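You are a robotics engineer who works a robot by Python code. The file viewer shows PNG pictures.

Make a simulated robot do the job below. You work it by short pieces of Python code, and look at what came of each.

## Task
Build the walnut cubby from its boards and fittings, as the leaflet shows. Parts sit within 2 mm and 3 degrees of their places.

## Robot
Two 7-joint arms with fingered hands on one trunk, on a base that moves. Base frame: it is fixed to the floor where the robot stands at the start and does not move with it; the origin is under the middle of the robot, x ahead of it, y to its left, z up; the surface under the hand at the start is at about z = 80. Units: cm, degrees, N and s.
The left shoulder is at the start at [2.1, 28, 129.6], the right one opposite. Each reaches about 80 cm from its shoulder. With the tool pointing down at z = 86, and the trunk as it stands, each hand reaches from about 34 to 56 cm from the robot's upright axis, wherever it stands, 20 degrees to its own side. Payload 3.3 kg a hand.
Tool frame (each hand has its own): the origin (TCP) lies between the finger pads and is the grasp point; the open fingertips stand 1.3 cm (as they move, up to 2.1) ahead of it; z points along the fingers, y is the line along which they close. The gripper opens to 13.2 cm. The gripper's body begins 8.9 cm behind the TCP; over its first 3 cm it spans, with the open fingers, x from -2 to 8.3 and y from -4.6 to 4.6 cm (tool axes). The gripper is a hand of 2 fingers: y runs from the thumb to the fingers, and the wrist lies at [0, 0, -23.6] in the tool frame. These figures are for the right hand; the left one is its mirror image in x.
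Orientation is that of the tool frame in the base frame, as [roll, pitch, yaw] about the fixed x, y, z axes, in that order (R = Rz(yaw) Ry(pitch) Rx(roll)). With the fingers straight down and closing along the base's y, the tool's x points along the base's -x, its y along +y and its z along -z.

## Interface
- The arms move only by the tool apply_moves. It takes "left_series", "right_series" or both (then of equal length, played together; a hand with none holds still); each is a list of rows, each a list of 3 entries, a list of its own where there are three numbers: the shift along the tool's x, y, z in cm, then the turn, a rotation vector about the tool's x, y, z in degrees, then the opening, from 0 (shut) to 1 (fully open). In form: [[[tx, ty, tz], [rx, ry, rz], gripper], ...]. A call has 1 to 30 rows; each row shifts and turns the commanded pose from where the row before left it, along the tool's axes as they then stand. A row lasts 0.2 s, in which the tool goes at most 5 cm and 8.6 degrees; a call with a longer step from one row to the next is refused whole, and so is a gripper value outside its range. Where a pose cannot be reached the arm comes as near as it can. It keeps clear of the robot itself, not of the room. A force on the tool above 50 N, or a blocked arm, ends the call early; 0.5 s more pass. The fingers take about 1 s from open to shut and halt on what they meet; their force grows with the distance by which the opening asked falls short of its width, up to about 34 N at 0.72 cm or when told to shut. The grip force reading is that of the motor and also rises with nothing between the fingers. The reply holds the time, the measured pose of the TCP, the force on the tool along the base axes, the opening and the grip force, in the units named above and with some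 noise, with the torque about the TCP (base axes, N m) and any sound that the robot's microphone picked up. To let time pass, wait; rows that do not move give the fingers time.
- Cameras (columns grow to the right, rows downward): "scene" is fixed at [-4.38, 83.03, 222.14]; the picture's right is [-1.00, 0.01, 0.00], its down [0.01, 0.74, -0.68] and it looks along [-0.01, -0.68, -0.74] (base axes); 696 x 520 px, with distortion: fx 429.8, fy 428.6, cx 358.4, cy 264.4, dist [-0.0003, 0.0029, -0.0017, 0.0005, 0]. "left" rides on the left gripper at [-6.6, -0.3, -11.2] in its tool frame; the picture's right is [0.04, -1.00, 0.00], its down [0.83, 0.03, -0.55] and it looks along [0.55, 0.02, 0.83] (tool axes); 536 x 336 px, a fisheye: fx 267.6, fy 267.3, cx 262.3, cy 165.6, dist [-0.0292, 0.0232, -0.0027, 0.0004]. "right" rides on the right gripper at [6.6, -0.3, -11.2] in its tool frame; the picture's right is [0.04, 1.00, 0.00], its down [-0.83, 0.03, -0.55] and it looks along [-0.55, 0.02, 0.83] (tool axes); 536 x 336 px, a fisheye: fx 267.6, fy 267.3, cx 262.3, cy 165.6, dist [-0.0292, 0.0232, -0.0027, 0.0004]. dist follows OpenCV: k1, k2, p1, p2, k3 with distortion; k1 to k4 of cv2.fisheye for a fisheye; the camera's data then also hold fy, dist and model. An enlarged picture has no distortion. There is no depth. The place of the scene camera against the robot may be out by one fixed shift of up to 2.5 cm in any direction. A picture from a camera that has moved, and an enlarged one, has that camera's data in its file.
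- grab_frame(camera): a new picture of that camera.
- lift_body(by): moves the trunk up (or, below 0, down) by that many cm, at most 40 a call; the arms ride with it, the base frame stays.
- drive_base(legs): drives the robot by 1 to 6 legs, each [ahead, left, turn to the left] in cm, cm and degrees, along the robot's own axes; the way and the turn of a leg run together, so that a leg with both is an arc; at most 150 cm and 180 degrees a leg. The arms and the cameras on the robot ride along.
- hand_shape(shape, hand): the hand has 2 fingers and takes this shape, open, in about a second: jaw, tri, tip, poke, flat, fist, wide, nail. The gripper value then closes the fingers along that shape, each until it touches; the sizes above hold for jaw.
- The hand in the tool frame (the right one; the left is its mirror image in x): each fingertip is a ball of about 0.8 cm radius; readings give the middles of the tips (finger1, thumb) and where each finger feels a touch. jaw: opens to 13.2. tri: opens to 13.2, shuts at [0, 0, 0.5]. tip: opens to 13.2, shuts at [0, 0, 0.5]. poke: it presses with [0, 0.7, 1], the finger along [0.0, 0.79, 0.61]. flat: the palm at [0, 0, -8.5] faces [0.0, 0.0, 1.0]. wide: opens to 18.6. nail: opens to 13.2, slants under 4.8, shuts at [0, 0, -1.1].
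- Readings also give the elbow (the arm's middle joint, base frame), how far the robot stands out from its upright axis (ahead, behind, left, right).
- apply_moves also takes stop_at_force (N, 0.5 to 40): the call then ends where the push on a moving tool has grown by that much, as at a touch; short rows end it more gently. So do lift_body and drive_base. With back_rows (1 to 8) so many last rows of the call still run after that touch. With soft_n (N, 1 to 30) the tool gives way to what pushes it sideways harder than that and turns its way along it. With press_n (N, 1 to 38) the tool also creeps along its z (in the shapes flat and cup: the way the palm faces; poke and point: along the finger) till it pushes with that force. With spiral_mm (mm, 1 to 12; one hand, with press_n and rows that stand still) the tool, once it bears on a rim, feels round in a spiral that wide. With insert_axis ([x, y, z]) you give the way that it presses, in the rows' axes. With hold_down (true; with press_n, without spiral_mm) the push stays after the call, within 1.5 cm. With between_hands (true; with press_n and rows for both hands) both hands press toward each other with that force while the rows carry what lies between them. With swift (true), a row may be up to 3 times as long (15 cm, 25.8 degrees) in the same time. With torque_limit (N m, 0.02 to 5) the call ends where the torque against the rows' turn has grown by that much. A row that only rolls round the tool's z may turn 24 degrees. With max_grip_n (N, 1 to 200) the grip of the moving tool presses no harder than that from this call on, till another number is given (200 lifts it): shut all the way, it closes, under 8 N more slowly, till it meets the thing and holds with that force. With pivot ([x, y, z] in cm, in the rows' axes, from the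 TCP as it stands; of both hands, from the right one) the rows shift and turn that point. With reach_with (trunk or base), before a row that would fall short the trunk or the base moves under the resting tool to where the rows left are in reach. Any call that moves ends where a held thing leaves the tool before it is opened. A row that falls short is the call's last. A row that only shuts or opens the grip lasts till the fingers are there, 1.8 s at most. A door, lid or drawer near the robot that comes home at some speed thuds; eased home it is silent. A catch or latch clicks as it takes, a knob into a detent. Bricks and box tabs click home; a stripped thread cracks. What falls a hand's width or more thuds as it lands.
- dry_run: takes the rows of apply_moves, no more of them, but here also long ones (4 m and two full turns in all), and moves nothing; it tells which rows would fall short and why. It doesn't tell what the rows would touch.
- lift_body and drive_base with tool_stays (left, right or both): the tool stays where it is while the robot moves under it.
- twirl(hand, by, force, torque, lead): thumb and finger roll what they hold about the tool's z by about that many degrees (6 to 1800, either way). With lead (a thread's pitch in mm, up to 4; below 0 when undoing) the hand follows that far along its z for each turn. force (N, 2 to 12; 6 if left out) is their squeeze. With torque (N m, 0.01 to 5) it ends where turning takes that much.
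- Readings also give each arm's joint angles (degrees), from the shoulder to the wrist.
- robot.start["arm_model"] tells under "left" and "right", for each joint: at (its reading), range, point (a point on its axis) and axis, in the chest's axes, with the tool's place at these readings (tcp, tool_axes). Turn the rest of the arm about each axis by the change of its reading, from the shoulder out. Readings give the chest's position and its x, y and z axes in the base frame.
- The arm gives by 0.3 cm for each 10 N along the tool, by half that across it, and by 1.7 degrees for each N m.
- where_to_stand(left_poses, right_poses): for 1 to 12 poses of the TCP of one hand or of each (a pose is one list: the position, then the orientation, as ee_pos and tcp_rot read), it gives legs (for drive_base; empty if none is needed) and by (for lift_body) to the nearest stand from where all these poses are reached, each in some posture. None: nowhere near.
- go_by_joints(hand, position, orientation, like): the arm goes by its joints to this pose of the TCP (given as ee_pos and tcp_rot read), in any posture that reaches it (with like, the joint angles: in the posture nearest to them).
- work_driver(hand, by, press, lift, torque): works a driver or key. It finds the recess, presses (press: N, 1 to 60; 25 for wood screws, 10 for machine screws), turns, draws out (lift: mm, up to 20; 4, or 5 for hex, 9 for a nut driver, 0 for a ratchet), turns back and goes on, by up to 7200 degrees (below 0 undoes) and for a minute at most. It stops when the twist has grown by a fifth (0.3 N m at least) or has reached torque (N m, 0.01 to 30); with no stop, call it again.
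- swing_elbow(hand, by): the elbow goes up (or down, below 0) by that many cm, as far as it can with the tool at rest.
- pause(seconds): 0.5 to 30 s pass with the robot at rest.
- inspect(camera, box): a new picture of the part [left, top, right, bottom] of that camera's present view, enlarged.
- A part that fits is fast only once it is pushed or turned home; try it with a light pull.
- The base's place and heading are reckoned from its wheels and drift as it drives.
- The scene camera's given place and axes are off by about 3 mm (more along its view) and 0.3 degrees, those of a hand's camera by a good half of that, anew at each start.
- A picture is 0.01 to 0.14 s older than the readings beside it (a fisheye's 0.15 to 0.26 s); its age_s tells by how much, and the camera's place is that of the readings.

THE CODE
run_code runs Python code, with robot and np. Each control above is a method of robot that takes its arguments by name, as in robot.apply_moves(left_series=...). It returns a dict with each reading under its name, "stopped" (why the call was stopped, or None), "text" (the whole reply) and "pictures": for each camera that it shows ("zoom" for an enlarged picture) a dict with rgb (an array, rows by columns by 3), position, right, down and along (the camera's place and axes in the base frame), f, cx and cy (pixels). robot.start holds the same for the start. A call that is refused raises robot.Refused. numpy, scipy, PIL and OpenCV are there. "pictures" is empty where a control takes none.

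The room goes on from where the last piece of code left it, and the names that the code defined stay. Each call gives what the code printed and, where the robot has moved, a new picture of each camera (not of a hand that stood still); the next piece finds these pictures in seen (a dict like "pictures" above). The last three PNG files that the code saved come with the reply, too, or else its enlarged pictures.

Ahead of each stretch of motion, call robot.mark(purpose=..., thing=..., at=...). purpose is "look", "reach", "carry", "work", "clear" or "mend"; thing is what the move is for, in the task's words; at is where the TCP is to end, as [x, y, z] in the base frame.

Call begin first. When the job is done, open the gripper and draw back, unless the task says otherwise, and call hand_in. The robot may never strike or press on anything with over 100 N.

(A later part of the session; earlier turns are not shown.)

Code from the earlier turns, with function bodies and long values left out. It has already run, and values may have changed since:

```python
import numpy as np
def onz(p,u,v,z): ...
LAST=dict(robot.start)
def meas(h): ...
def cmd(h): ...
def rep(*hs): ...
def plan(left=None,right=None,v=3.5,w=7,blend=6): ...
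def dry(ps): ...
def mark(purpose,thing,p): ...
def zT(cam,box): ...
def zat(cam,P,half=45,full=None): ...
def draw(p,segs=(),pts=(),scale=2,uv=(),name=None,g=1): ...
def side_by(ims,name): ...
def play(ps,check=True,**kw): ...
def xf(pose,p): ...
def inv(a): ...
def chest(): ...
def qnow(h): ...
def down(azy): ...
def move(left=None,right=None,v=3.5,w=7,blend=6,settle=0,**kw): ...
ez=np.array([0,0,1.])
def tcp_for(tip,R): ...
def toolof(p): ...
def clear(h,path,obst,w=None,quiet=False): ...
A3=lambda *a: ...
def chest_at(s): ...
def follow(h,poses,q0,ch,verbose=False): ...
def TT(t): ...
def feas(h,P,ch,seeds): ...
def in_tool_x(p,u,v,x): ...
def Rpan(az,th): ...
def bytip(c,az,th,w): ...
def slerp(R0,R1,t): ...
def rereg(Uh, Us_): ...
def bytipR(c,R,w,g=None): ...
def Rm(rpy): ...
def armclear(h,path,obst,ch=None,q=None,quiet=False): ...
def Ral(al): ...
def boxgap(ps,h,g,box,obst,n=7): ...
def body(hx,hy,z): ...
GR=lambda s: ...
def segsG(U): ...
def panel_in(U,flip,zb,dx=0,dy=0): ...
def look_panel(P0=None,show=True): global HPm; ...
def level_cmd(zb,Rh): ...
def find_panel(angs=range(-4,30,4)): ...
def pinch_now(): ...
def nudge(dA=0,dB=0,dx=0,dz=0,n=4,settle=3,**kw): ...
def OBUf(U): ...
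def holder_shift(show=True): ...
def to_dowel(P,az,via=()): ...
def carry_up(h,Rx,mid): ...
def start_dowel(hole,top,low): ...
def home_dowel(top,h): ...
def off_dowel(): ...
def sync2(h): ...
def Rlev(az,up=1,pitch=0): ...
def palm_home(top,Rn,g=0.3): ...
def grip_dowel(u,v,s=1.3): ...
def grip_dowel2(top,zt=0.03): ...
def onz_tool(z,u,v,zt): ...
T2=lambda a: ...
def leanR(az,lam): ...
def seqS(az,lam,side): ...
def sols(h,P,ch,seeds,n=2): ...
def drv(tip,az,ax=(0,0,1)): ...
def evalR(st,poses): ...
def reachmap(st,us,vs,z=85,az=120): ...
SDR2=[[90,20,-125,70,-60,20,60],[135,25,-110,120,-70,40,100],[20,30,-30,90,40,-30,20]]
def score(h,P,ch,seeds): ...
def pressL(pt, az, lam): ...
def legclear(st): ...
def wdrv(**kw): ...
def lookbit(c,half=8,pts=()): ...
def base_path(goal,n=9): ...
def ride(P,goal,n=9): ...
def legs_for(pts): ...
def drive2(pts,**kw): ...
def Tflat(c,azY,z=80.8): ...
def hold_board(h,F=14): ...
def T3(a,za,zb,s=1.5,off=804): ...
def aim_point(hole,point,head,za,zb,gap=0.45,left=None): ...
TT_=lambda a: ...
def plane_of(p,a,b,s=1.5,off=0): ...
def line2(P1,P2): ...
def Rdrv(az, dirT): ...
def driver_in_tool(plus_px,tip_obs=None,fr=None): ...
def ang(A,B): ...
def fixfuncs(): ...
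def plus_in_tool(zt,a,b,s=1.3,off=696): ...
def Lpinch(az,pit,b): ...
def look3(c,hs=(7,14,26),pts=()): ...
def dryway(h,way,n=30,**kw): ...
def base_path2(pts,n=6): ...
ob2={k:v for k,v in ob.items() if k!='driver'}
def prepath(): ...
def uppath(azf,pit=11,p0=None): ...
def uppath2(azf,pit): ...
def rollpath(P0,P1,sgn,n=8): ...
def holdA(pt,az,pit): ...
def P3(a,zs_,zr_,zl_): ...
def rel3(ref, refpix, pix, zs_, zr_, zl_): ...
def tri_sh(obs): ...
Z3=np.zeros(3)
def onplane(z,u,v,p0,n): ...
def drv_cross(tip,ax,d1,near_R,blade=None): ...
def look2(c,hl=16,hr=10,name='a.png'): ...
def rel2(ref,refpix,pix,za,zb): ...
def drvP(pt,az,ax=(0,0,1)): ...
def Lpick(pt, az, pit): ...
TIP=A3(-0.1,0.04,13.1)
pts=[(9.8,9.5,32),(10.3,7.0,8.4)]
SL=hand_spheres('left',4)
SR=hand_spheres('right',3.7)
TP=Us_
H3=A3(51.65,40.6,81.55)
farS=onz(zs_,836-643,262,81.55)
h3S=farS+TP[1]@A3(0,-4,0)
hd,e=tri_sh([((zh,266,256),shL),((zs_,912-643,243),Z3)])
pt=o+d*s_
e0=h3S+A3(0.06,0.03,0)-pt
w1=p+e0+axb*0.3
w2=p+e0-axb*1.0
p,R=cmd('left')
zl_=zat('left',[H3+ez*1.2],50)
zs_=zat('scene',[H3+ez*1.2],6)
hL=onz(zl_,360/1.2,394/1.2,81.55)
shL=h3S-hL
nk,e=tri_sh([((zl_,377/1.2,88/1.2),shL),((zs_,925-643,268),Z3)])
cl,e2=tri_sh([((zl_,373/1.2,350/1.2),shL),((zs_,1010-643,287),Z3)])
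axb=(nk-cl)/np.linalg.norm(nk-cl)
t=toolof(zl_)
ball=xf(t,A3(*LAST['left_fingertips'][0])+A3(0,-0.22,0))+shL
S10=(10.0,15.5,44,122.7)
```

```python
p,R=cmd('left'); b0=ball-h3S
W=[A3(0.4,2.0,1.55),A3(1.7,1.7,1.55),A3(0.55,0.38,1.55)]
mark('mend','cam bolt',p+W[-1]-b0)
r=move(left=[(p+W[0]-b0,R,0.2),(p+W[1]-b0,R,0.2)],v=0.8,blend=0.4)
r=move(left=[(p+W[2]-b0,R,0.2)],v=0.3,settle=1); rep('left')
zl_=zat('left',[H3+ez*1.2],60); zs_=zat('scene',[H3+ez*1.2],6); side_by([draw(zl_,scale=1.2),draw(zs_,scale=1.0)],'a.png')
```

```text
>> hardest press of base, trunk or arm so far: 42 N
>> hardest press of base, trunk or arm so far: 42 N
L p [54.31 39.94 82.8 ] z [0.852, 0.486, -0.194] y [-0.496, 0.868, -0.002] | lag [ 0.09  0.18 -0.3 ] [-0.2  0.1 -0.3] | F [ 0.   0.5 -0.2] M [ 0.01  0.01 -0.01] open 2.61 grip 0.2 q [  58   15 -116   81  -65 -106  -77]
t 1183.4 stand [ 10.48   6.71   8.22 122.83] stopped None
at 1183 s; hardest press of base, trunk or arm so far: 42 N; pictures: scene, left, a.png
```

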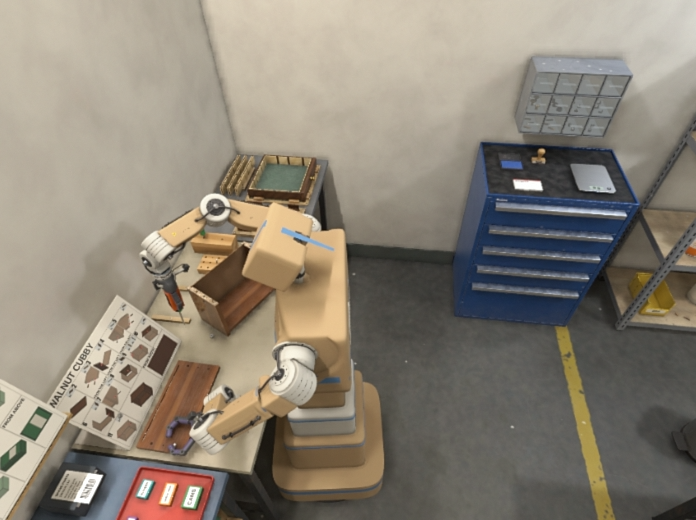

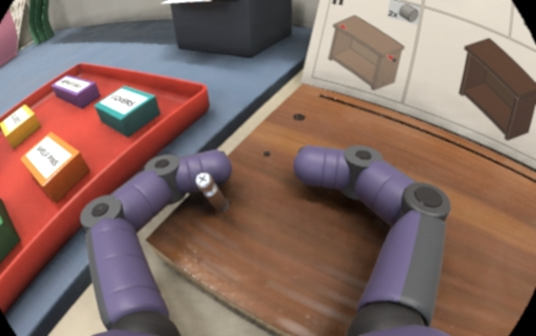

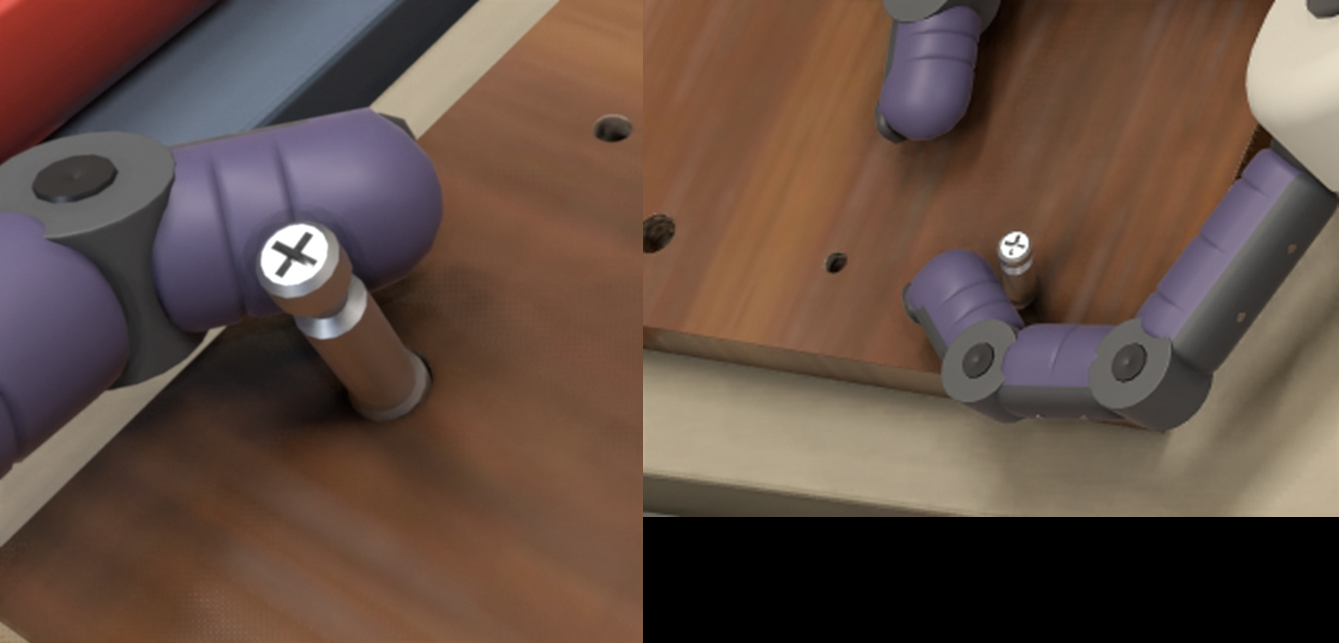

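```python
pL=onz(zl_,613/1.2,128/1.2,81.55); shL=farS-pL
hd,e=tri_sh([((zl_,296/1.2,253/1.2),shL),((zs_,1015-643,243),Z3)]); print(hd-h3S,e, onz(zl_,391/1.2,385/1.2,81.55)+shL-h3S)
axb=(hd-h3S)/np.linalg.norm(hd-h3S); print(axb,np.degrees(np.arccos(axb[2])),np.degrees(np.arctan2(axb[1],axb[0])))
HREL=hd-h3S
for az_ in (100,130,160): print(az_,sols('right',drv(hd+A3(-0.3,0.4,0)+axb*0.5,az_,axb),chest_at(S10),list(SDR2)+[[106,31,-116,82,-50,29,13]],1))
p,R=cmd('left'); PH=holdA((51.8,30.8),-6,42)
way=[(p+A3(0.2,0.2,4.0),R,0.22),(PH[0]+ez*3.8,PH[1],0.42)]
ps=plan(left=way,v=3.0,w=6,blend=2.0); dry(ps)
bolt_ob={'bolt':((h3S-shL+HREL/2,np.eye(3)),([-0.7,-0.45,-1.4],[0.7,0.45,1.5]))}
clear('left',ps['left'],{**ob2,**bolt_ob}); print(follow('left',[x[:2] for x in ps['left']],qnow('left'),chest()))
```

```text
[-0.83 -0.1   2.66] [0.04, 0.04] [-0.13  0.01  0.  ]
[-0.3  -0.03  0.95] 17.48502598020357 -173.3449440954046
100 [([114, -12, -117, 79, -74, 14, 122], 10, 9)]
130 [([115, -12, -118, 79, -72, 15, 94], 11, 9)]
160 [([115, -12, -119, 79, -72, 15, 64], 11, 9)]
dry(11): every row is in reach
left fingertips at the last pose, as now bent (base frame): [[55.0, 26.3, 87.0], [54.1, 22.1, 87.0]]
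left {'table': (2.1, 0, [3.0, -0.3, -13.5]), 'top': (1.6, 0, [-0.0, -2.2, 0.5]), 'bolt': (-0.0, 0, [-0.0, 3.3, -1.5])}
(array([0. , 0.9, 7.3]), array([  82.42,   38.79, -124.89,  121.03,  -10.2 ,  -62.21, -152.58]))
at 1183 s; hardest press of base, trunk or arm so far: 42 N; pictures: scene
```

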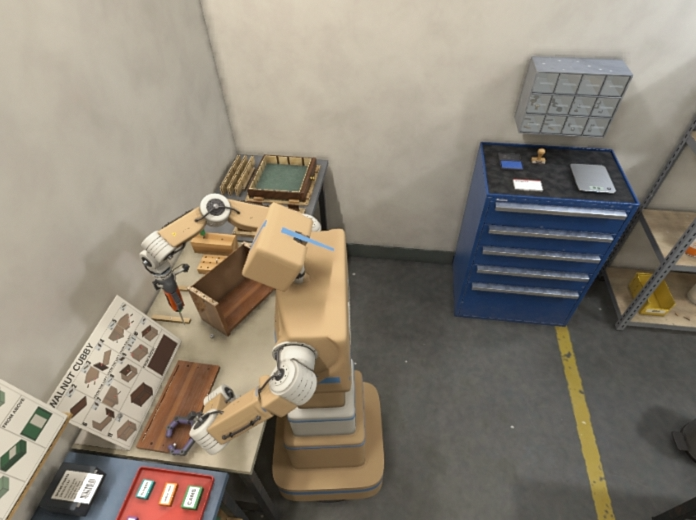

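```python
PH=holdA((51.8,30.8),-8,42)
way=[(p+A3(0.3,0.3,4.2),R,0.22),(PH[0]+ez*3.8,PH[1],0.42)]
mark('clear','cam bolt',way[-1][0])
r=move(left=way,v=3.0,w=6,blend=2.0); rep('left')
pts=[(9.8,9.5,32),(10.2,15.2,44)]
print([legclear(np.array(st)) for st in base_path2(pts)])
if not r['stopped']:
    mark('reach','cam bolt',A3(56,39,102.4))
    r=drive2(pts,tool_stays='left'); rep()
zs_,zr_,zl_=look3(h3S+A3(1.5,0,1.2),hs=(14,44,44))
```

```text
Traceback (most recent call last):
  File "code425", line 4, in <module>
    r=move(left=way,v=3.0,w=6,blend=2.0); rep('left')
  File "code45", line 5, in move
    return play(ps,**kw)
  File "code31", line 8, in play
    if 'every row is in reach' not in t: raise RuntimeError('dry(%d): '%N+t)
                                         ^^^^^^^^^^^^^^^^^^^^^^^^^^^^^^^^^^^
RuntimeError: dry(12): left hand would fall short: row 9, 10, 11 (row 9: joint 3 at its end (1 is at the shoulder); short by 0.9 cm and 5.0 degrees; another posture of the arm reaches the last pose; with reach_with the robot looks for a place from which the rows are in reach)
left fingertips at the last pose, as now bent (base frame): [[55.1, 26.4, 87.0], [54.0, 22.2, 87.0]]
at 1183 s; hardest press of base, trunk or arm so far: 42 N; pictures: scene
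```

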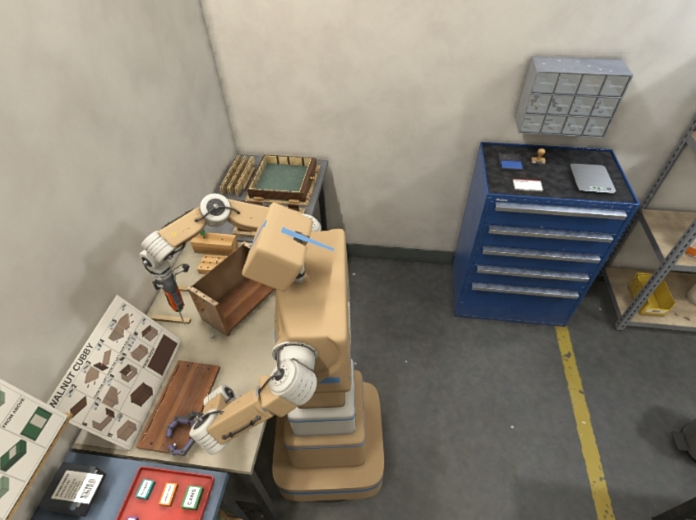

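```python
PHv=holdA((52.3,31.2),-2,44)
way=[(p+A3(0.3,0.3,4.2),R,0.22),(PHv[0]+ez*3.8,PHv[1],0.42)]
mark('clear','cam bolt',way[-1][0])
r=move(left=way,v=3.0,w=6,blend=2.0); rep('left')
pts=[(9.8,9.5,32),(10.2,15.2,44)]
print([legclear(np.array(st)) for st in base_path2(pts)])
if not r['stopped']:
    mark('reach','cam bolt',A3(56,39,102.4))
    r=drive2(pts,tool_stays='left'); rep()
zs_,zr_,zl_=look3(h3S+A3(1.5,0,1.2),hs=(14,44,44))
```

```text
>> hardest press of base, trunk or arm so far: 42 N
L p [51.98 31.24 86.23] z [0.718, -0.021, -0.696] y [0.032, 0.999, 0.002] | lag [ 0.04  0.03 -0.27] [0.1 0.1 0.2] | F [ 0.7 -0.2  1.4] M [0.02 0.   0.  ] open 5.44 grip 0.1 q [ 101   17 -146  120  -25  -60 -108]
t 1186.1 stand [ 10.48   6.71   8.22 122.8 ] stopped None
[np.float64(2.0), np.float64(1.7), np.float64(2.0), np.float64(2.8), np.float64(4.0), np.float64(3.9), np.float64(3.6), np.float64(3.3), np.float64(2.9), np.float64(2.4)]
>> hardest press of base, trunk or arm so far: 42 N
>> cut short: leg 2
L p [51.7  31.55 86.22] z [0.716, -0.012, -0.698] y [0.02, 1.0, 0.002] | lag [0. 0. 0.] [0. 0. 0.] | F [ 0.5 -0.1 -0.4] M [-0.01 -0.04  0.01] open 5.51 grip 0.0 q [  95  -18 -133   84  -24  -33 -122]
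R p [ 58.01  32.08 102.53] z [0.023, 0.04, -0.999] y [-0.985, 0.17, -0.016] | lag [0. 0. 0.] [0. 0. 0.] | F [-1.1  0.6 -3.3] M [0.01 0.02 0.  ] open 3.64 grip 33.8 q [ 117    2 -122   62  -72   36   18]
t 1191.4 stand [  9.87  12.92  38.82 122.52] stopped None
at 1191 s; hardest press of base, trunk or arm so far: 42 N; pictures: scene, right, left, a.png
```

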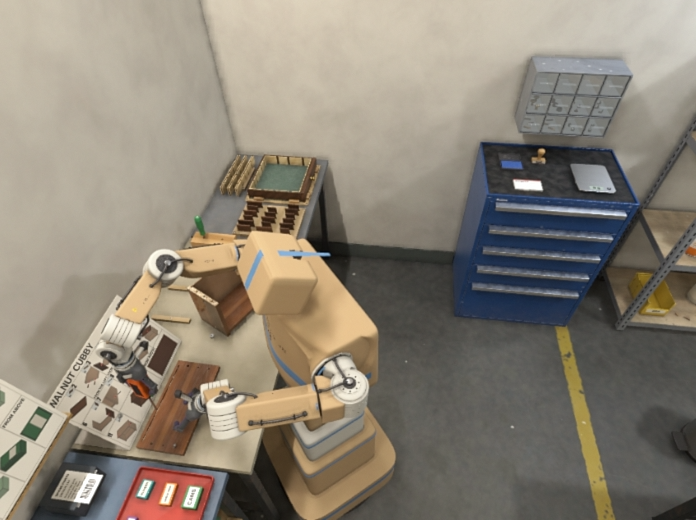

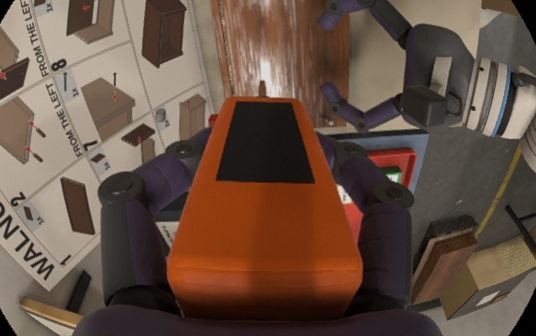

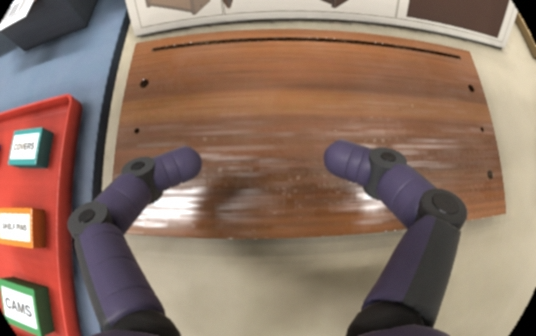

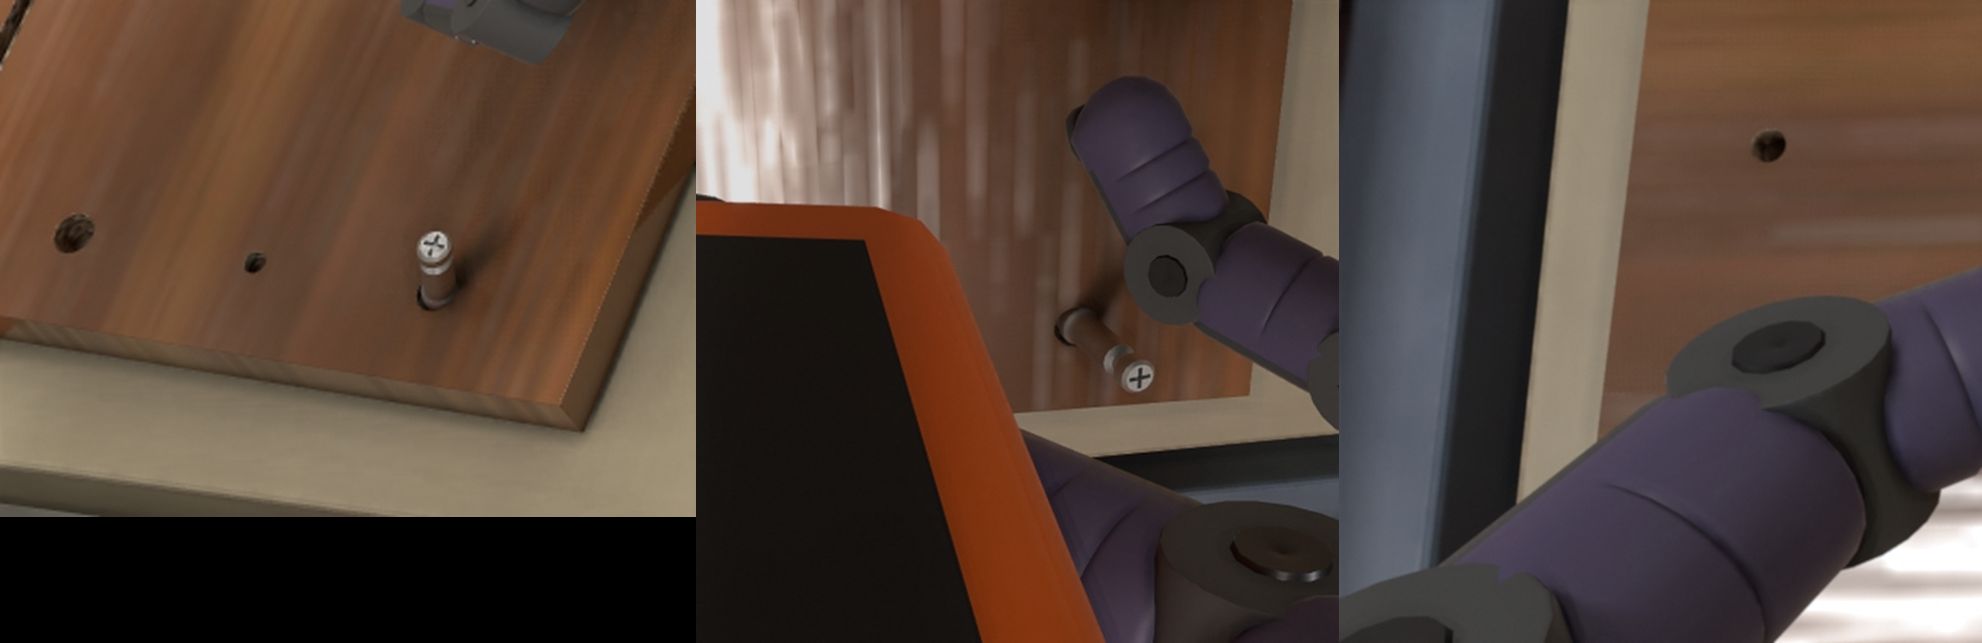

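```python
PH=holdA((51.6,30.6),-12,42)
mark('reach','top',PH[0]+ez*1.2)
r=move(left=[(PH[0]+ez*1.5,PH[1],0.45)],v=2,w=4); rep('left')
if not r['stopped']:
    mark('reach','cam bolt',A3(56,39,102.4))
    r=drive2([(10.1,15.6,44)],tool_stays='left'); rep()
zs_,zr_,zl_=look3(h3S+A3(1.5,0,1.2),hs=(14,44,44))
```

```text
>> hardest press of base, trunk or arm so far: 42 N
L p [51.37 30.82 84.17] z [0.729, -0.152, -0.668] y [0.207, 0.978, 0.002] | lag [ 0.13  0.15 -0.01] [ 0.1 -0.1  0.1] | F [0.  0.6 0. ] M [ 0.02 -0.03 -0.02] open 5.68 grip 0.0 q [  88  -11 -134   84   -9  -31 -145]
t 1192.9 stand [  9.87  12.91  38.72 122.57] stopped None
>> hardest press of base, trunk or arm so far: 42 N
L p [51.4  30.87 84.17] z [0.729, -0.159, -0.665] y [0.212, 0.977, -0.001] | lag [0. 0. 0.] [0. 0. 0.] | F [ 0.4  0.9 -0.5] M [-0.03 -0.01  0.  ] open 5.68 grip 0.1 q [  86  -19 -133   77  -11  -28 -146]
R p [ 56.21  39.12 102.38] z [0.021, 0.044, -0.999] y [-0.997, 0.077, -0.017] | lag [0. 0. 0.] [0. 0. 0.] | F [ 0.1 -0.1 -4.5] M [-0.03 -0.02  0.  ] open 3.64 grip 33.6 q [ 117    2 -122   61  -72   36   18]
t 1194.6 stand [  9.79  15.24  44.22 122.58] stopped None
at 1195 s; hardest press of base, trunk or arm so far: 42 N; pictures: scene, right, left, a.png
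```

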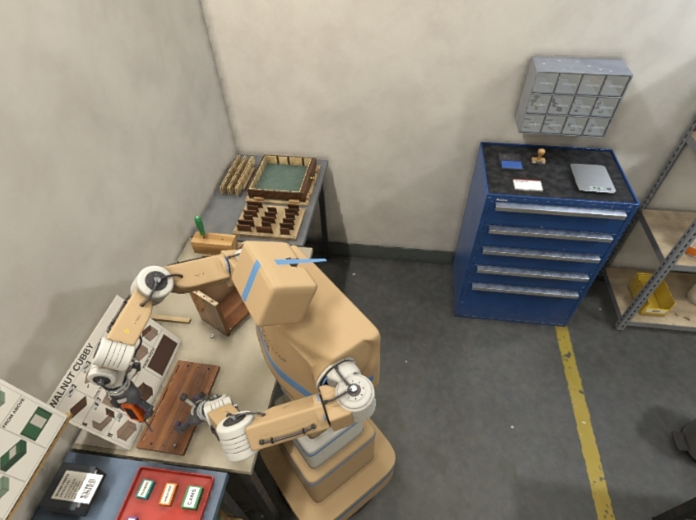

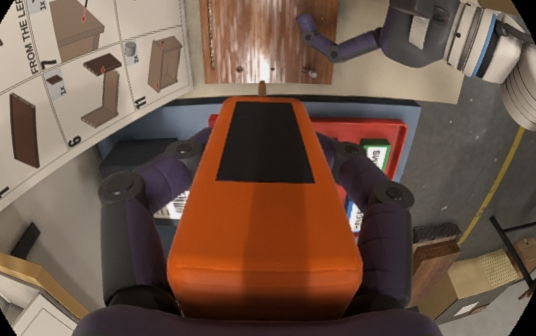

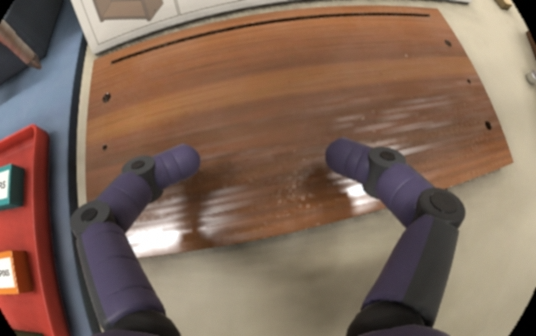

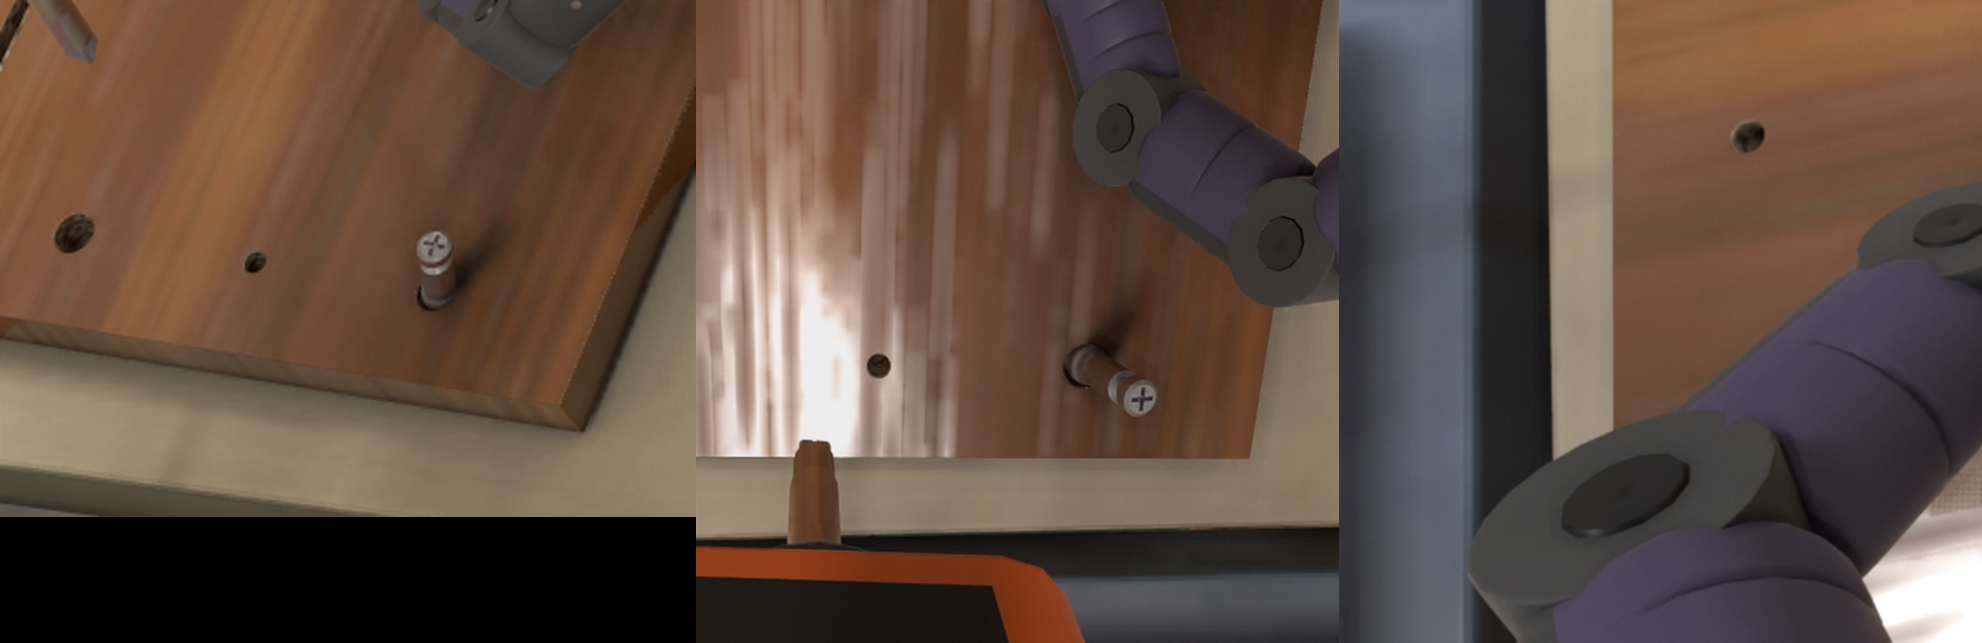

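```python
farR=onz(zr_,(878-696)/1.2,366/1.2,81.55); holeR=farR+TP[1]@A3(0,-4,0); HEAD2=holeR+HREL; print(farR,holeR,HEAD2,onz(zr_,(1141-696)/1.2,399/1.2,HEAD2[2]))
tipm=xf(meas('right'),TIP)
za=zat('left',[tipm],14); zb=zat('right',[HEAD2],7); zc=zat('scene',[tipm],6)
side_by([draw(za,scale=1.2),draw(zb,scale=1.2),draw(zc,scale=1.0)],'a.png')
```

```text
[55.34 41.09 81.55] [51.34 41.22 81.55] [50.51 41.12 84.21] [50.65 41.1  84.21]
at 1195 s; hardest press of base, trunk or arm so far: 42 N; pictures: a.png
```

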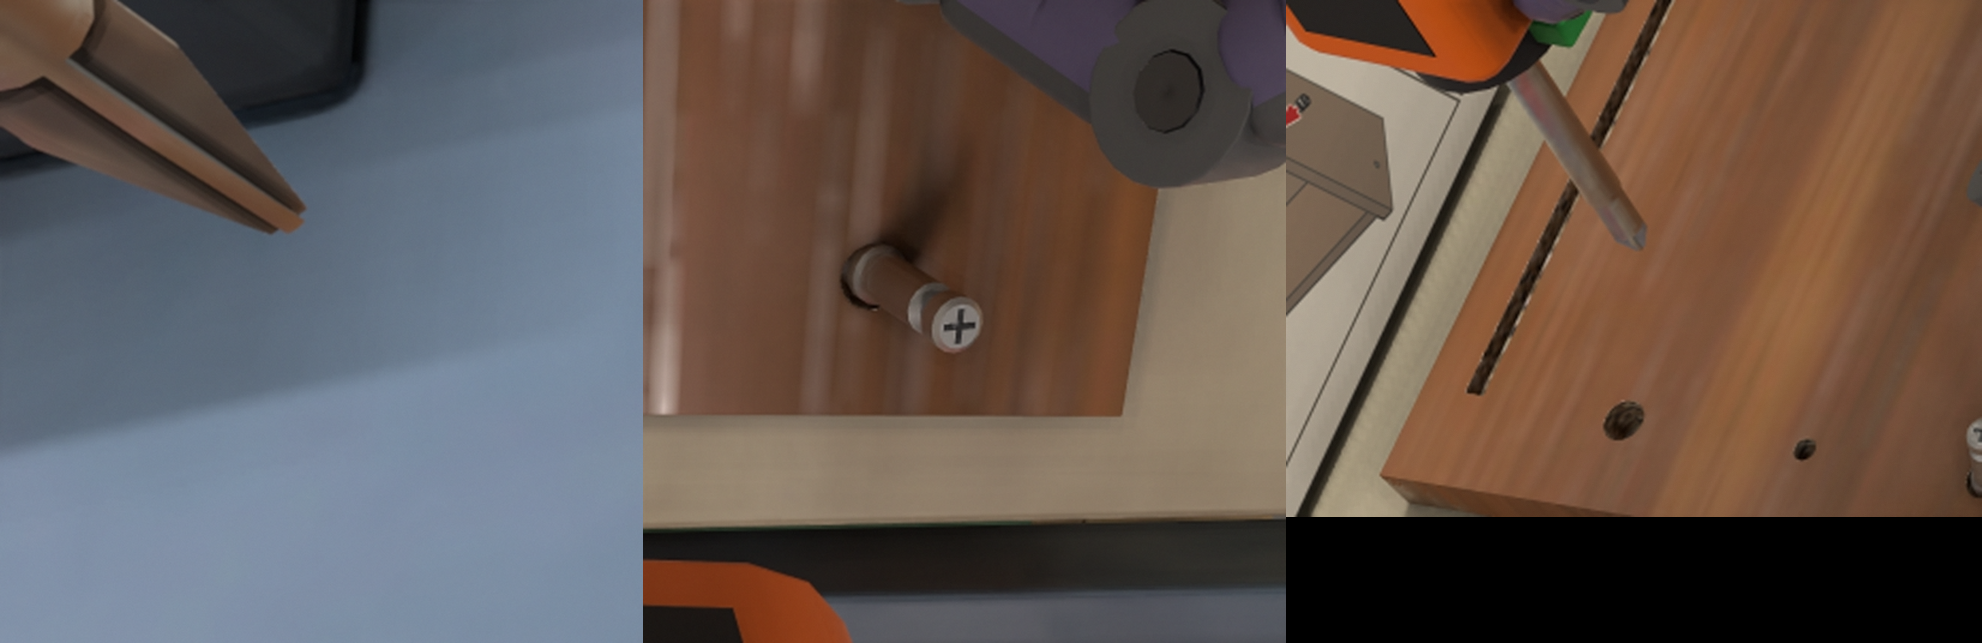

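```python
t=meas('right'); pLf=onz(zl_,(1747-1339)/1.2,136/1.2,81.55); shL=farR-pLf; dc=t[1].T@(za['position']+shL-tipm); BLADE=np.degrees(np.arctan2(dc[1],dc[0]))%90; print('blade',BLADE)
tp,e=tri_sh([((za,290/1.2,219/1.2),shL),((zr_,(814-696)/1.2,445/1.2),Z3)]); print(tp,e,xf(inv(t),tp))
AX2=A3(-0.27,-0.04,0.96); AX2/=np.linalg.norm(AX2); HEAD2=A3(50.6,41.11,84.2)
def cross_dir(z,pairs,hd,ax,s=1.0,off=0):
    ds=[]
    for a,b in pairs:
        d=onplane(z,(b[0]-off)/s,b[1]/s,hd,ax)-onplane(z,(a[0]-off)/s,a[1]/s,hd,ax); ds.append(d/np.linalg.norm(d))
    d2=np.cross(ax,ds[1]); d2*=np.sign(d2@ds[0]); print('arms',ds[0].round(2),d2.round(2)); d=ds[0]+d2; return d/np.linalg.norm(d)
DC=cross_dir(zb,[((944,329),(975,324)),((958,344),(962,310))],HEAD2,AX2,1.2,643)
TIP=xf(inv(t),tp); TIP[2]=13.1
for az_ in (110,200):
    Pn=drv_cross(HEAD2+AX2*0.6,AX2,DC,down(az_)); print(np.degrees(np.arctan2(Pn[1][1,1],Pn[1][0,1])),sols('right',Pn,chest(),[qnow('right')],1))
```

```text
blade 42.70782418905377
[56.41 39.97 89.53] [0.0, 0.0] [-0.28  0.09 12.88]
arms [-0.96 -0.03 -0.27] [-0.96  0.06 -0.27]
131.1419040079012 [([116, -10, -118, 82, -71, 16, 91], 13, 9)]
-136.8014261652124 [([116, -10, -119, 81, -71, 16, 1], 13, 9)]
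at 1195 s; hardest press of base, trunk or arm so far: 42 N; pictures: none, as the robot has not moved
```

```python
Pn=drv_cross(HEAD2+AX2*0.55,AX2,DC,down(110)); Rn=Pn[1]
t0=xf(cmd('right'),TIP); R0=cmd('right')[1]; way=[]
for s_ in (0.25,0.5,0.75,1.0):
    R_=slerp(R0,Rn,s_); tp=t0*(1-s_)+(HEAD2+AX2*2.0)*s_; way.append((tcp_for(tp,R_),R_))
way.append(Pn)
pl,Rl=cmd('left'); wl=[(A3(pl[0]+0.1,pl[1]+0.1,82.75),Rl,0.38)]
ps=plan(right=way,left=wl,v=2.2,w=6.5,blend=1.0); dry(ps)
print(min((np.linalg.norm((SR[:,:3]@x[1].T+x[0])[:,None]-(SL[:,:3]@y[1].T+y[0])[None],axis=2)-SR[:,3][:,None]-SL[:,3][None]).min() for x,y in zip(ps['right'],ps['left'])))
mark('reach','cam bolt',Pn[0])
for h in ps: ps[h]+=[ps[h][-1]]
r=play(ps); rep()
if not r['stopped']: hold_board('left',10)
za,zb=look2(HEAD2+AX2*0.1,22,10)
```

```text
dry(10): every row is in reach
left fingertips at the last pose, as now bent (base frame): [[56.2, 27.8, 83.1], [53.8, 20.7, 83.1]]
right fingertips at the last pose, as now bent (base frame): [[50.6, 36.2, 96.5], [53.4, 32.0, 97.4]]
3.1957984543246702
>> hardest press of base, trunk or arm so far: 42 N
L p [51.37 30.81 82.97] z [0.73, -0.158, -0.665] y [0.21, 0.978, -0.001] | lag [-0.12 -0.15  0.22] [-0.   0.   0.1] | F [ 0.1 -0.2 -0.3] M [ 0.   -0.03 -0.04] open 5.08 grip 0.1 q [  80  -16 -128   75  -12  -28 -154]
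R p [47.1  40.45 97.32] z [0.267, 0.041, -0.963] y [-0.652, 0.744, -0.149] | lag [0.33 0.14 0.04] [0.  0.2 0.1] | F [-0.2  0.7 -4.6] M [ 0.05 -0.02 -0.02] open 3.64 grip 33.6 q [ 116  -10 -118   82  -72   16   91]
t 1197.7 stand [  9.78  15.23  44.22 122.49] stopped None
>> hardest press of base, trunk or arm so far: 42 N
>> stopped in row 6 (left hand): the force on the tool changed by as much as was asked; the commanded pose now lies on the row's line, as far along as the tool got
>> hardest press of base, trunk or arm so far: 42 N
L p [51.33 30.94 81.87] z [0.732, -0.155, -0.664] y [0.207, 0.978, 0.0] | lag [0.01 0.   0.19] [ 0.  -0.1  0.3] | F [-1.  -0.4  4.4] M [ 0.    0.06 -0.05] open 5.06 grip 0.1 q [  79  -16 -129   73  -10  -27 -155]
t 1200.1 stand [  9.78  15.23  44.22 122.5 ] stopped None
at 1200 s; hardest press of base, trunk or arm so far: 42 N; pictures: scene, right, left, a.png
```

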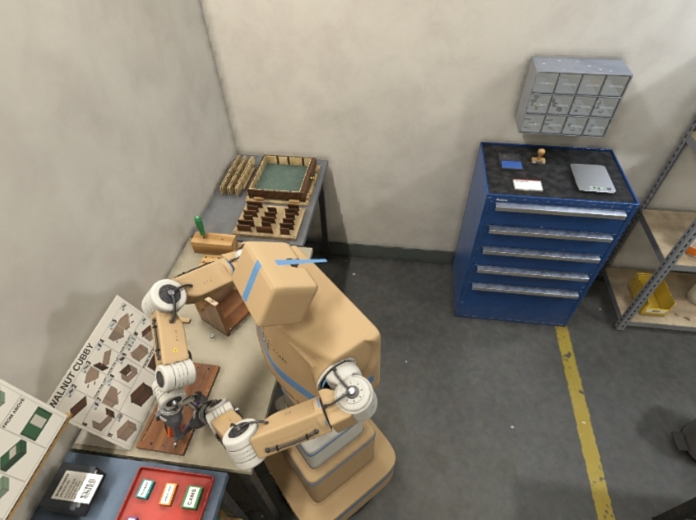

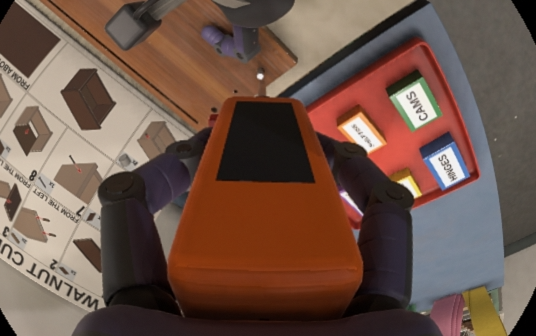

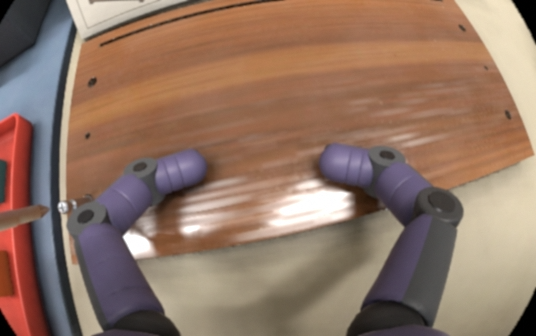

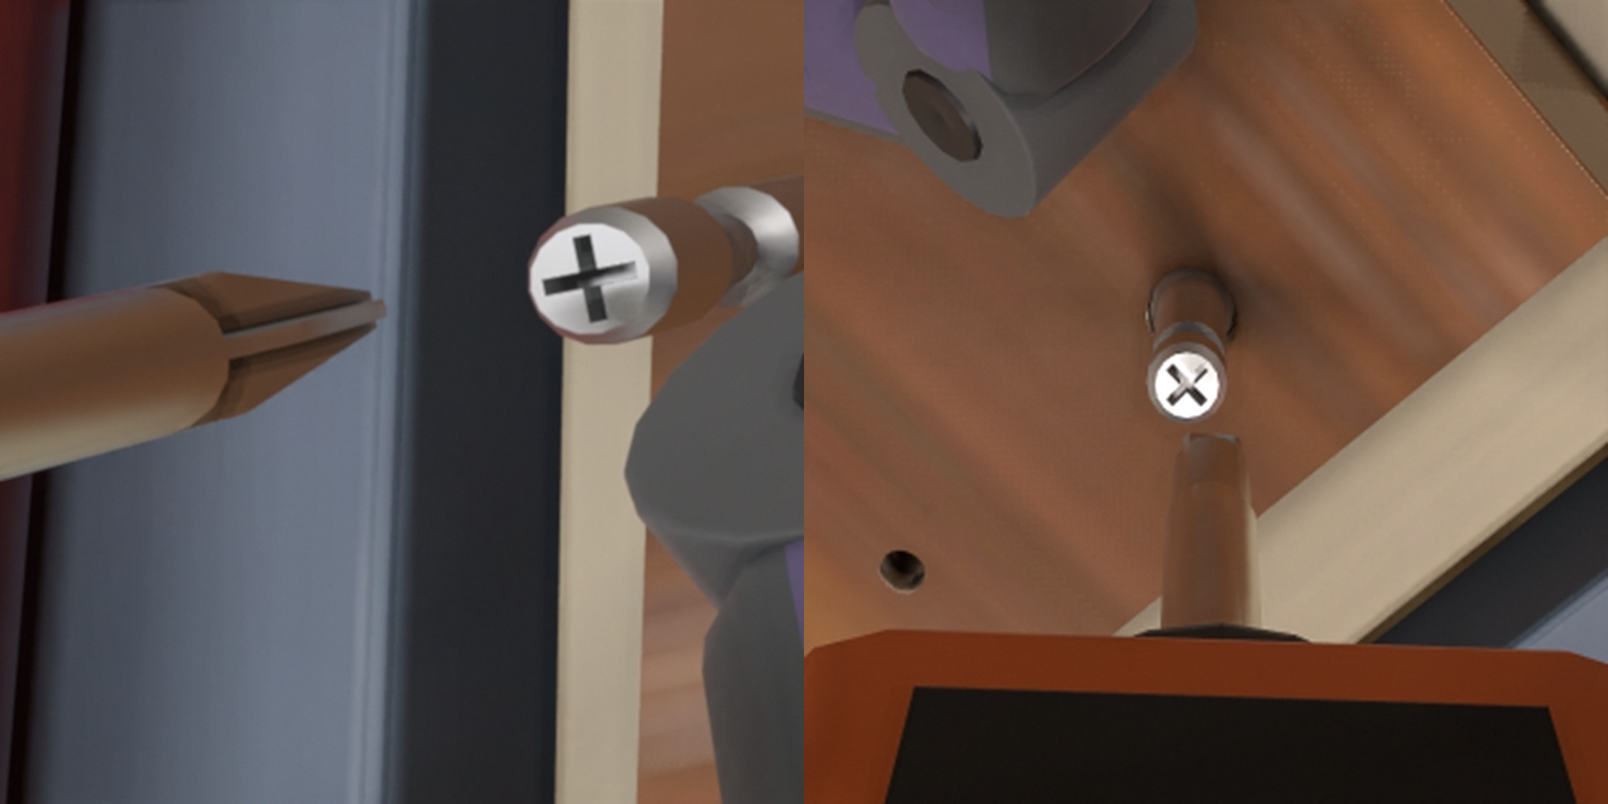

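```python
def tipoff(hp,tp_,za,zb):
    tp,e=rel2(HEAD2,hp,tp_,za,zb); d=tp-HEAD2; al=d@AX2; lat=d-AX2*al; print('along %.2f lateral'%al,lat,'%.2f'%np.linalg.norm(lat),e); return al,lat
al,lat=tipoff(((590,277),(1187,385)),((377,309),(1213,446)),za,zb)
p,R=cmd('right'); p1=p-lat-AX2*(al-0.25)
r=play({'right':[(p+(p1-p)*0.6,R,0),(p1,R,0),(p1,R,0)]},check=False); rep('right')
za,zb=look2(HEAD2+AX2*0.1,22,10)
```

```text
along 0.63 lateral [0.07 0.37 0.04] 0.38 [0.0, 0.0]
>> hardest press of base, trunk or arm so far: 42 N
R p [47.08 40.2  96.95] z [0.267, 0.041, -0.963] y [-0.652, 0.744, -0.149] | lag [0.28 0.24 0.07] [0.  0.2 0.1] | F [ 0.4 -0.3 -3.2] M [ 0.03 -0.04  0.  ] open 3.64 grip 34.1 q [ 116   -9 -118   83  -71   15   91]
t 1201.0 stand [  9.78  15.23  44.22 122.49] stopped None
at 1201 s; hardest press of base, trunk or arm so far: 42 N; pictures: scene, right, a.png
```

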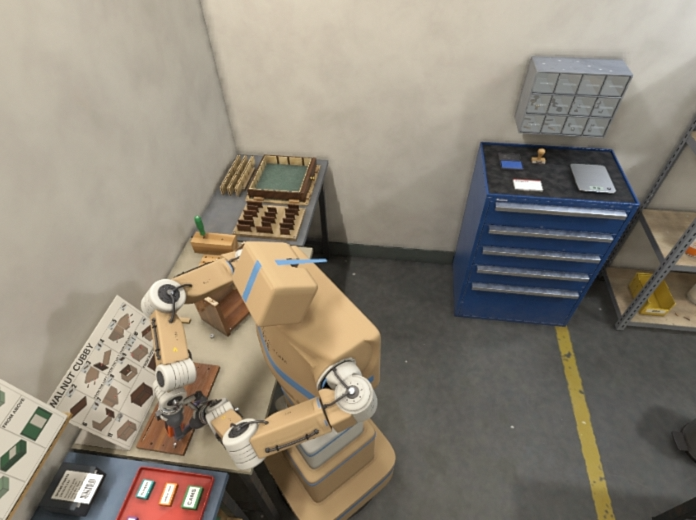

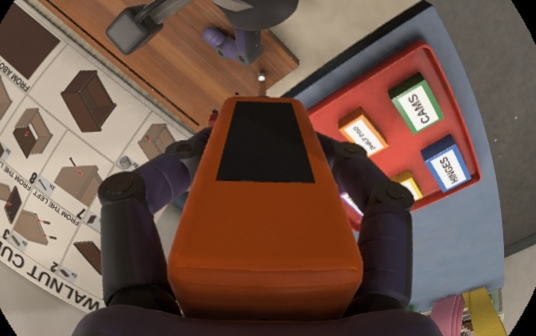

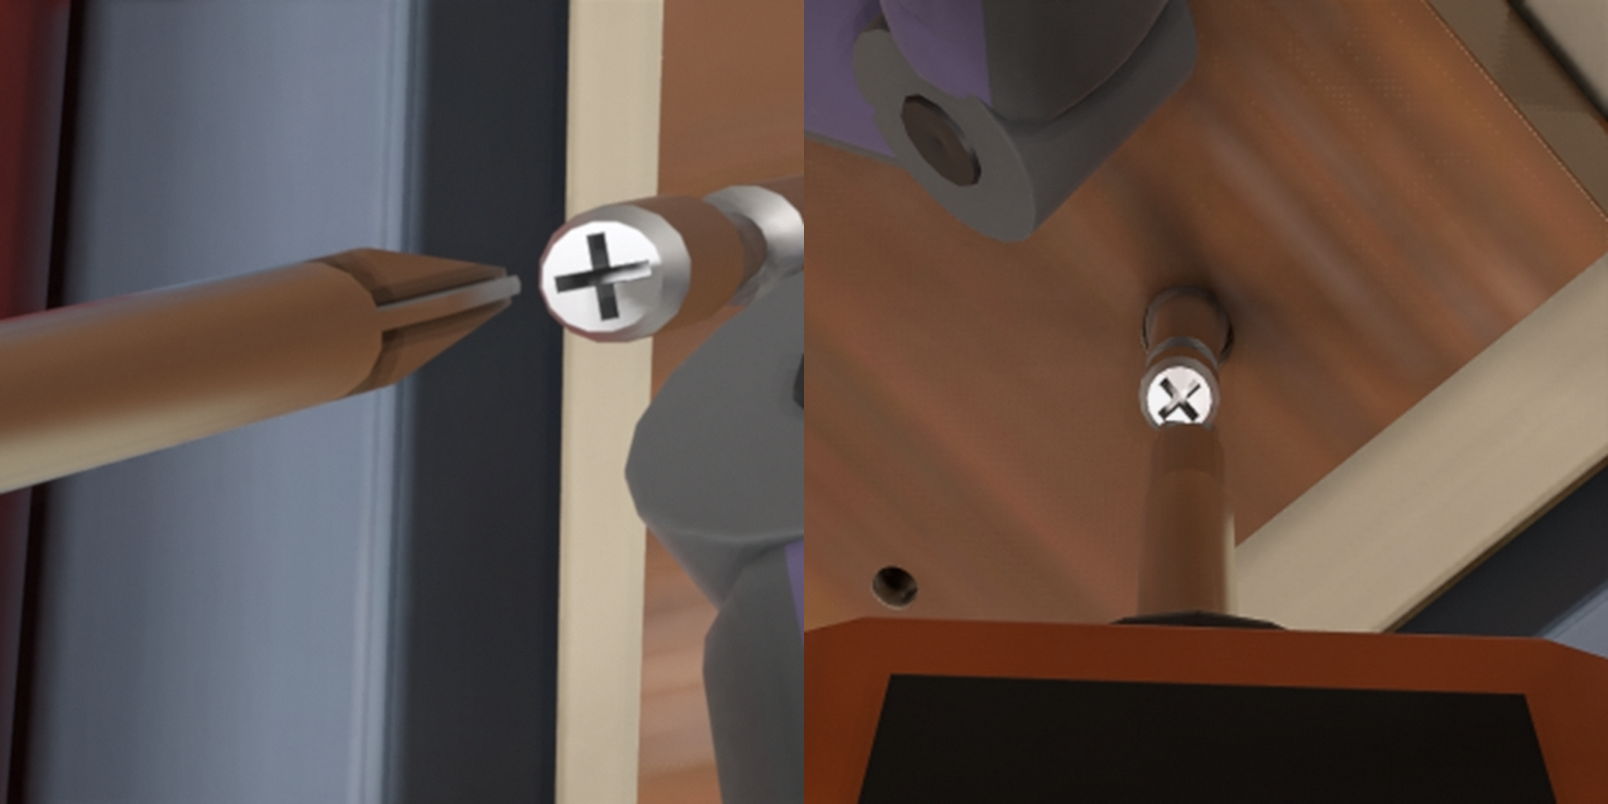

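```python
al,lat=tipoff(((603,275),(1179,400)),((511,286),(1187,433)),za,zb)
p,R=cmd('right'); p1=p-lat*1.1-AX2*max(al-0.1,0)
r=play({'right':[(p1,R,0),(p1,R,0)]},check=False); rep('right')
za,zb=look2(HEAD2+AX2*0.1,22,10)
```

```text
along 0.29 lateral [0.06 0.17 0.02] 0.18 [0.02, 0.02]
>> hardest press of base, trunk or arm so far: 42 N
R p [46.98 40.01 96.78] z [0.267, 0.041, -0.963] y [-0.652, 0.744, -0.149] | lag [0.2  0.23 0.12] [0.  0.2 0.1] | F [ 0.1  0.  -2.9] M [ 0.04 -0.03 -0.01] open 3.64 grip 33.4 q [ 116   -9 -118   84  -71   15   92]
t 1201.5 stand [  9.78  15.23  44.22 122.49] stopped None
at 1202 s; hardest press of base, trunk or arm so far: 42 N; pictures: scene, a.png
```

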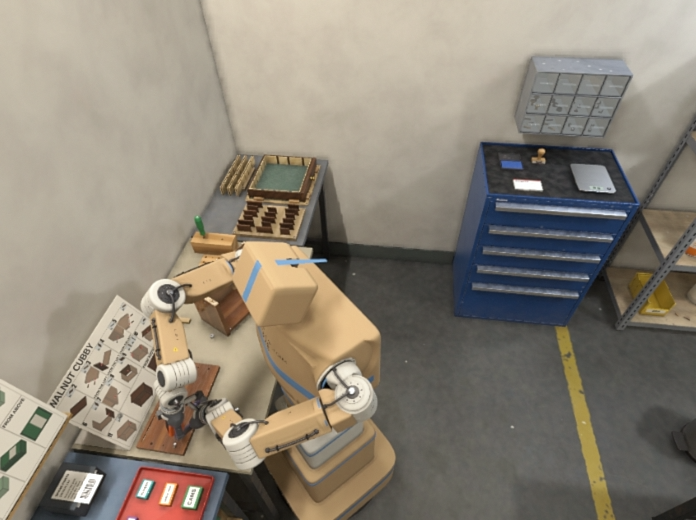

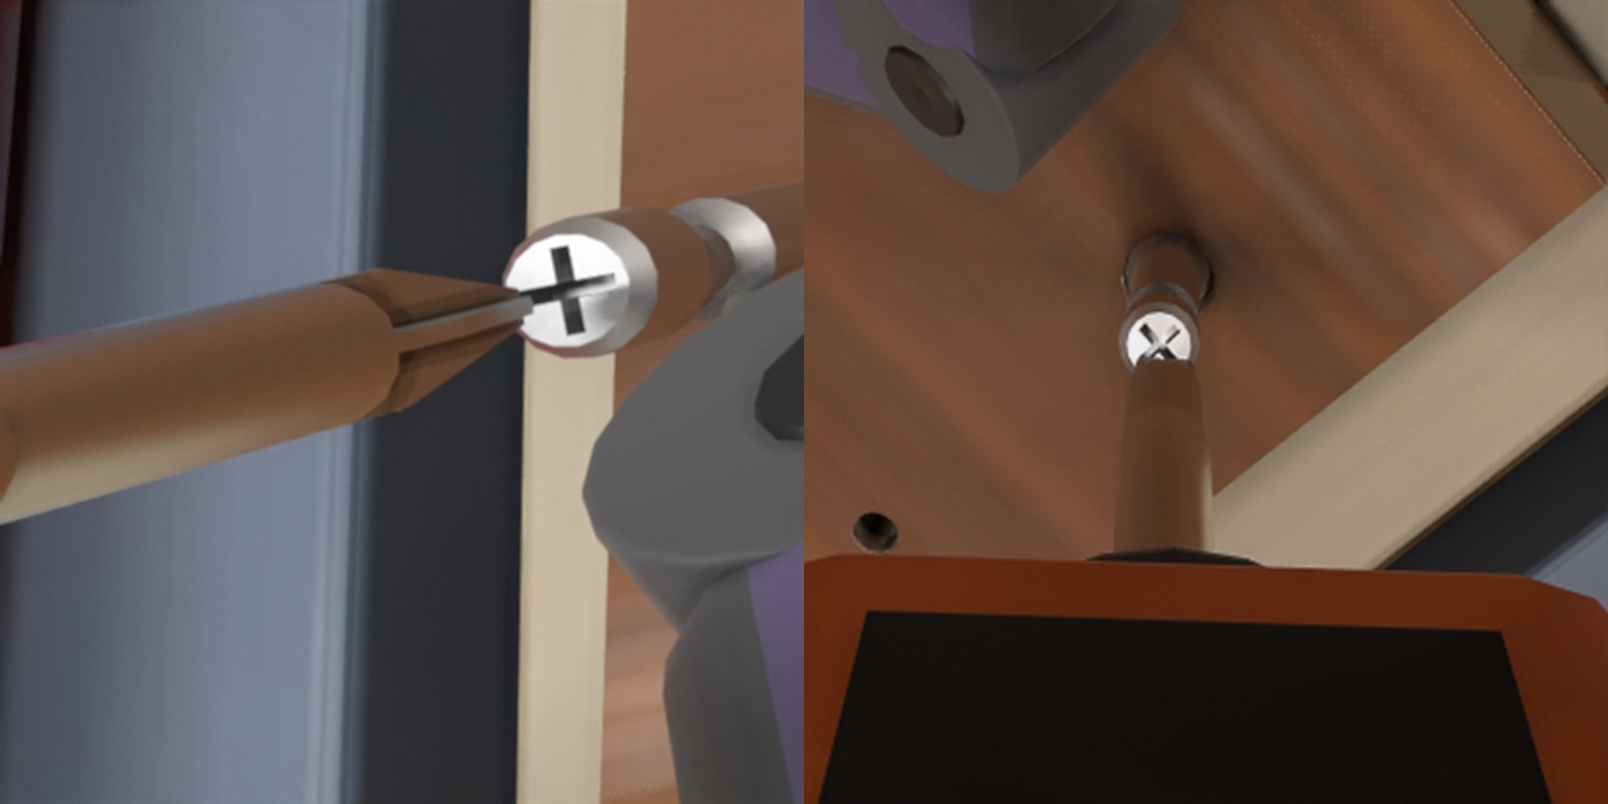

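```python
al,lat=tipoff(((568,289),(1159,345)),((523,305),(1164,370)),za,zb)
al,lat=tipoff(((568,289),(1159,345)),((523,305),(1164,364)),za,zb)
zb2=zT('right',[250,66,274,90]); zs2=zat('scene',[HEAD2],6); side_by([draw(zb2,scale=1.5),draw(zs2,scale=1.3)],'b.png'); print(zb2['f'],zb['f'])
```

```text
along 0.14 lateral [0.03 0.12 0.01] 0.13 [0.06, 0.06]
along 0.16 lateral [0.01 0.09 0.01] 0.09 [0.04, 0.04]
1999.6 1999.6
at 1202 s; hardest press of base, trunk or arm so far: 42 N; pictures: b.png
```

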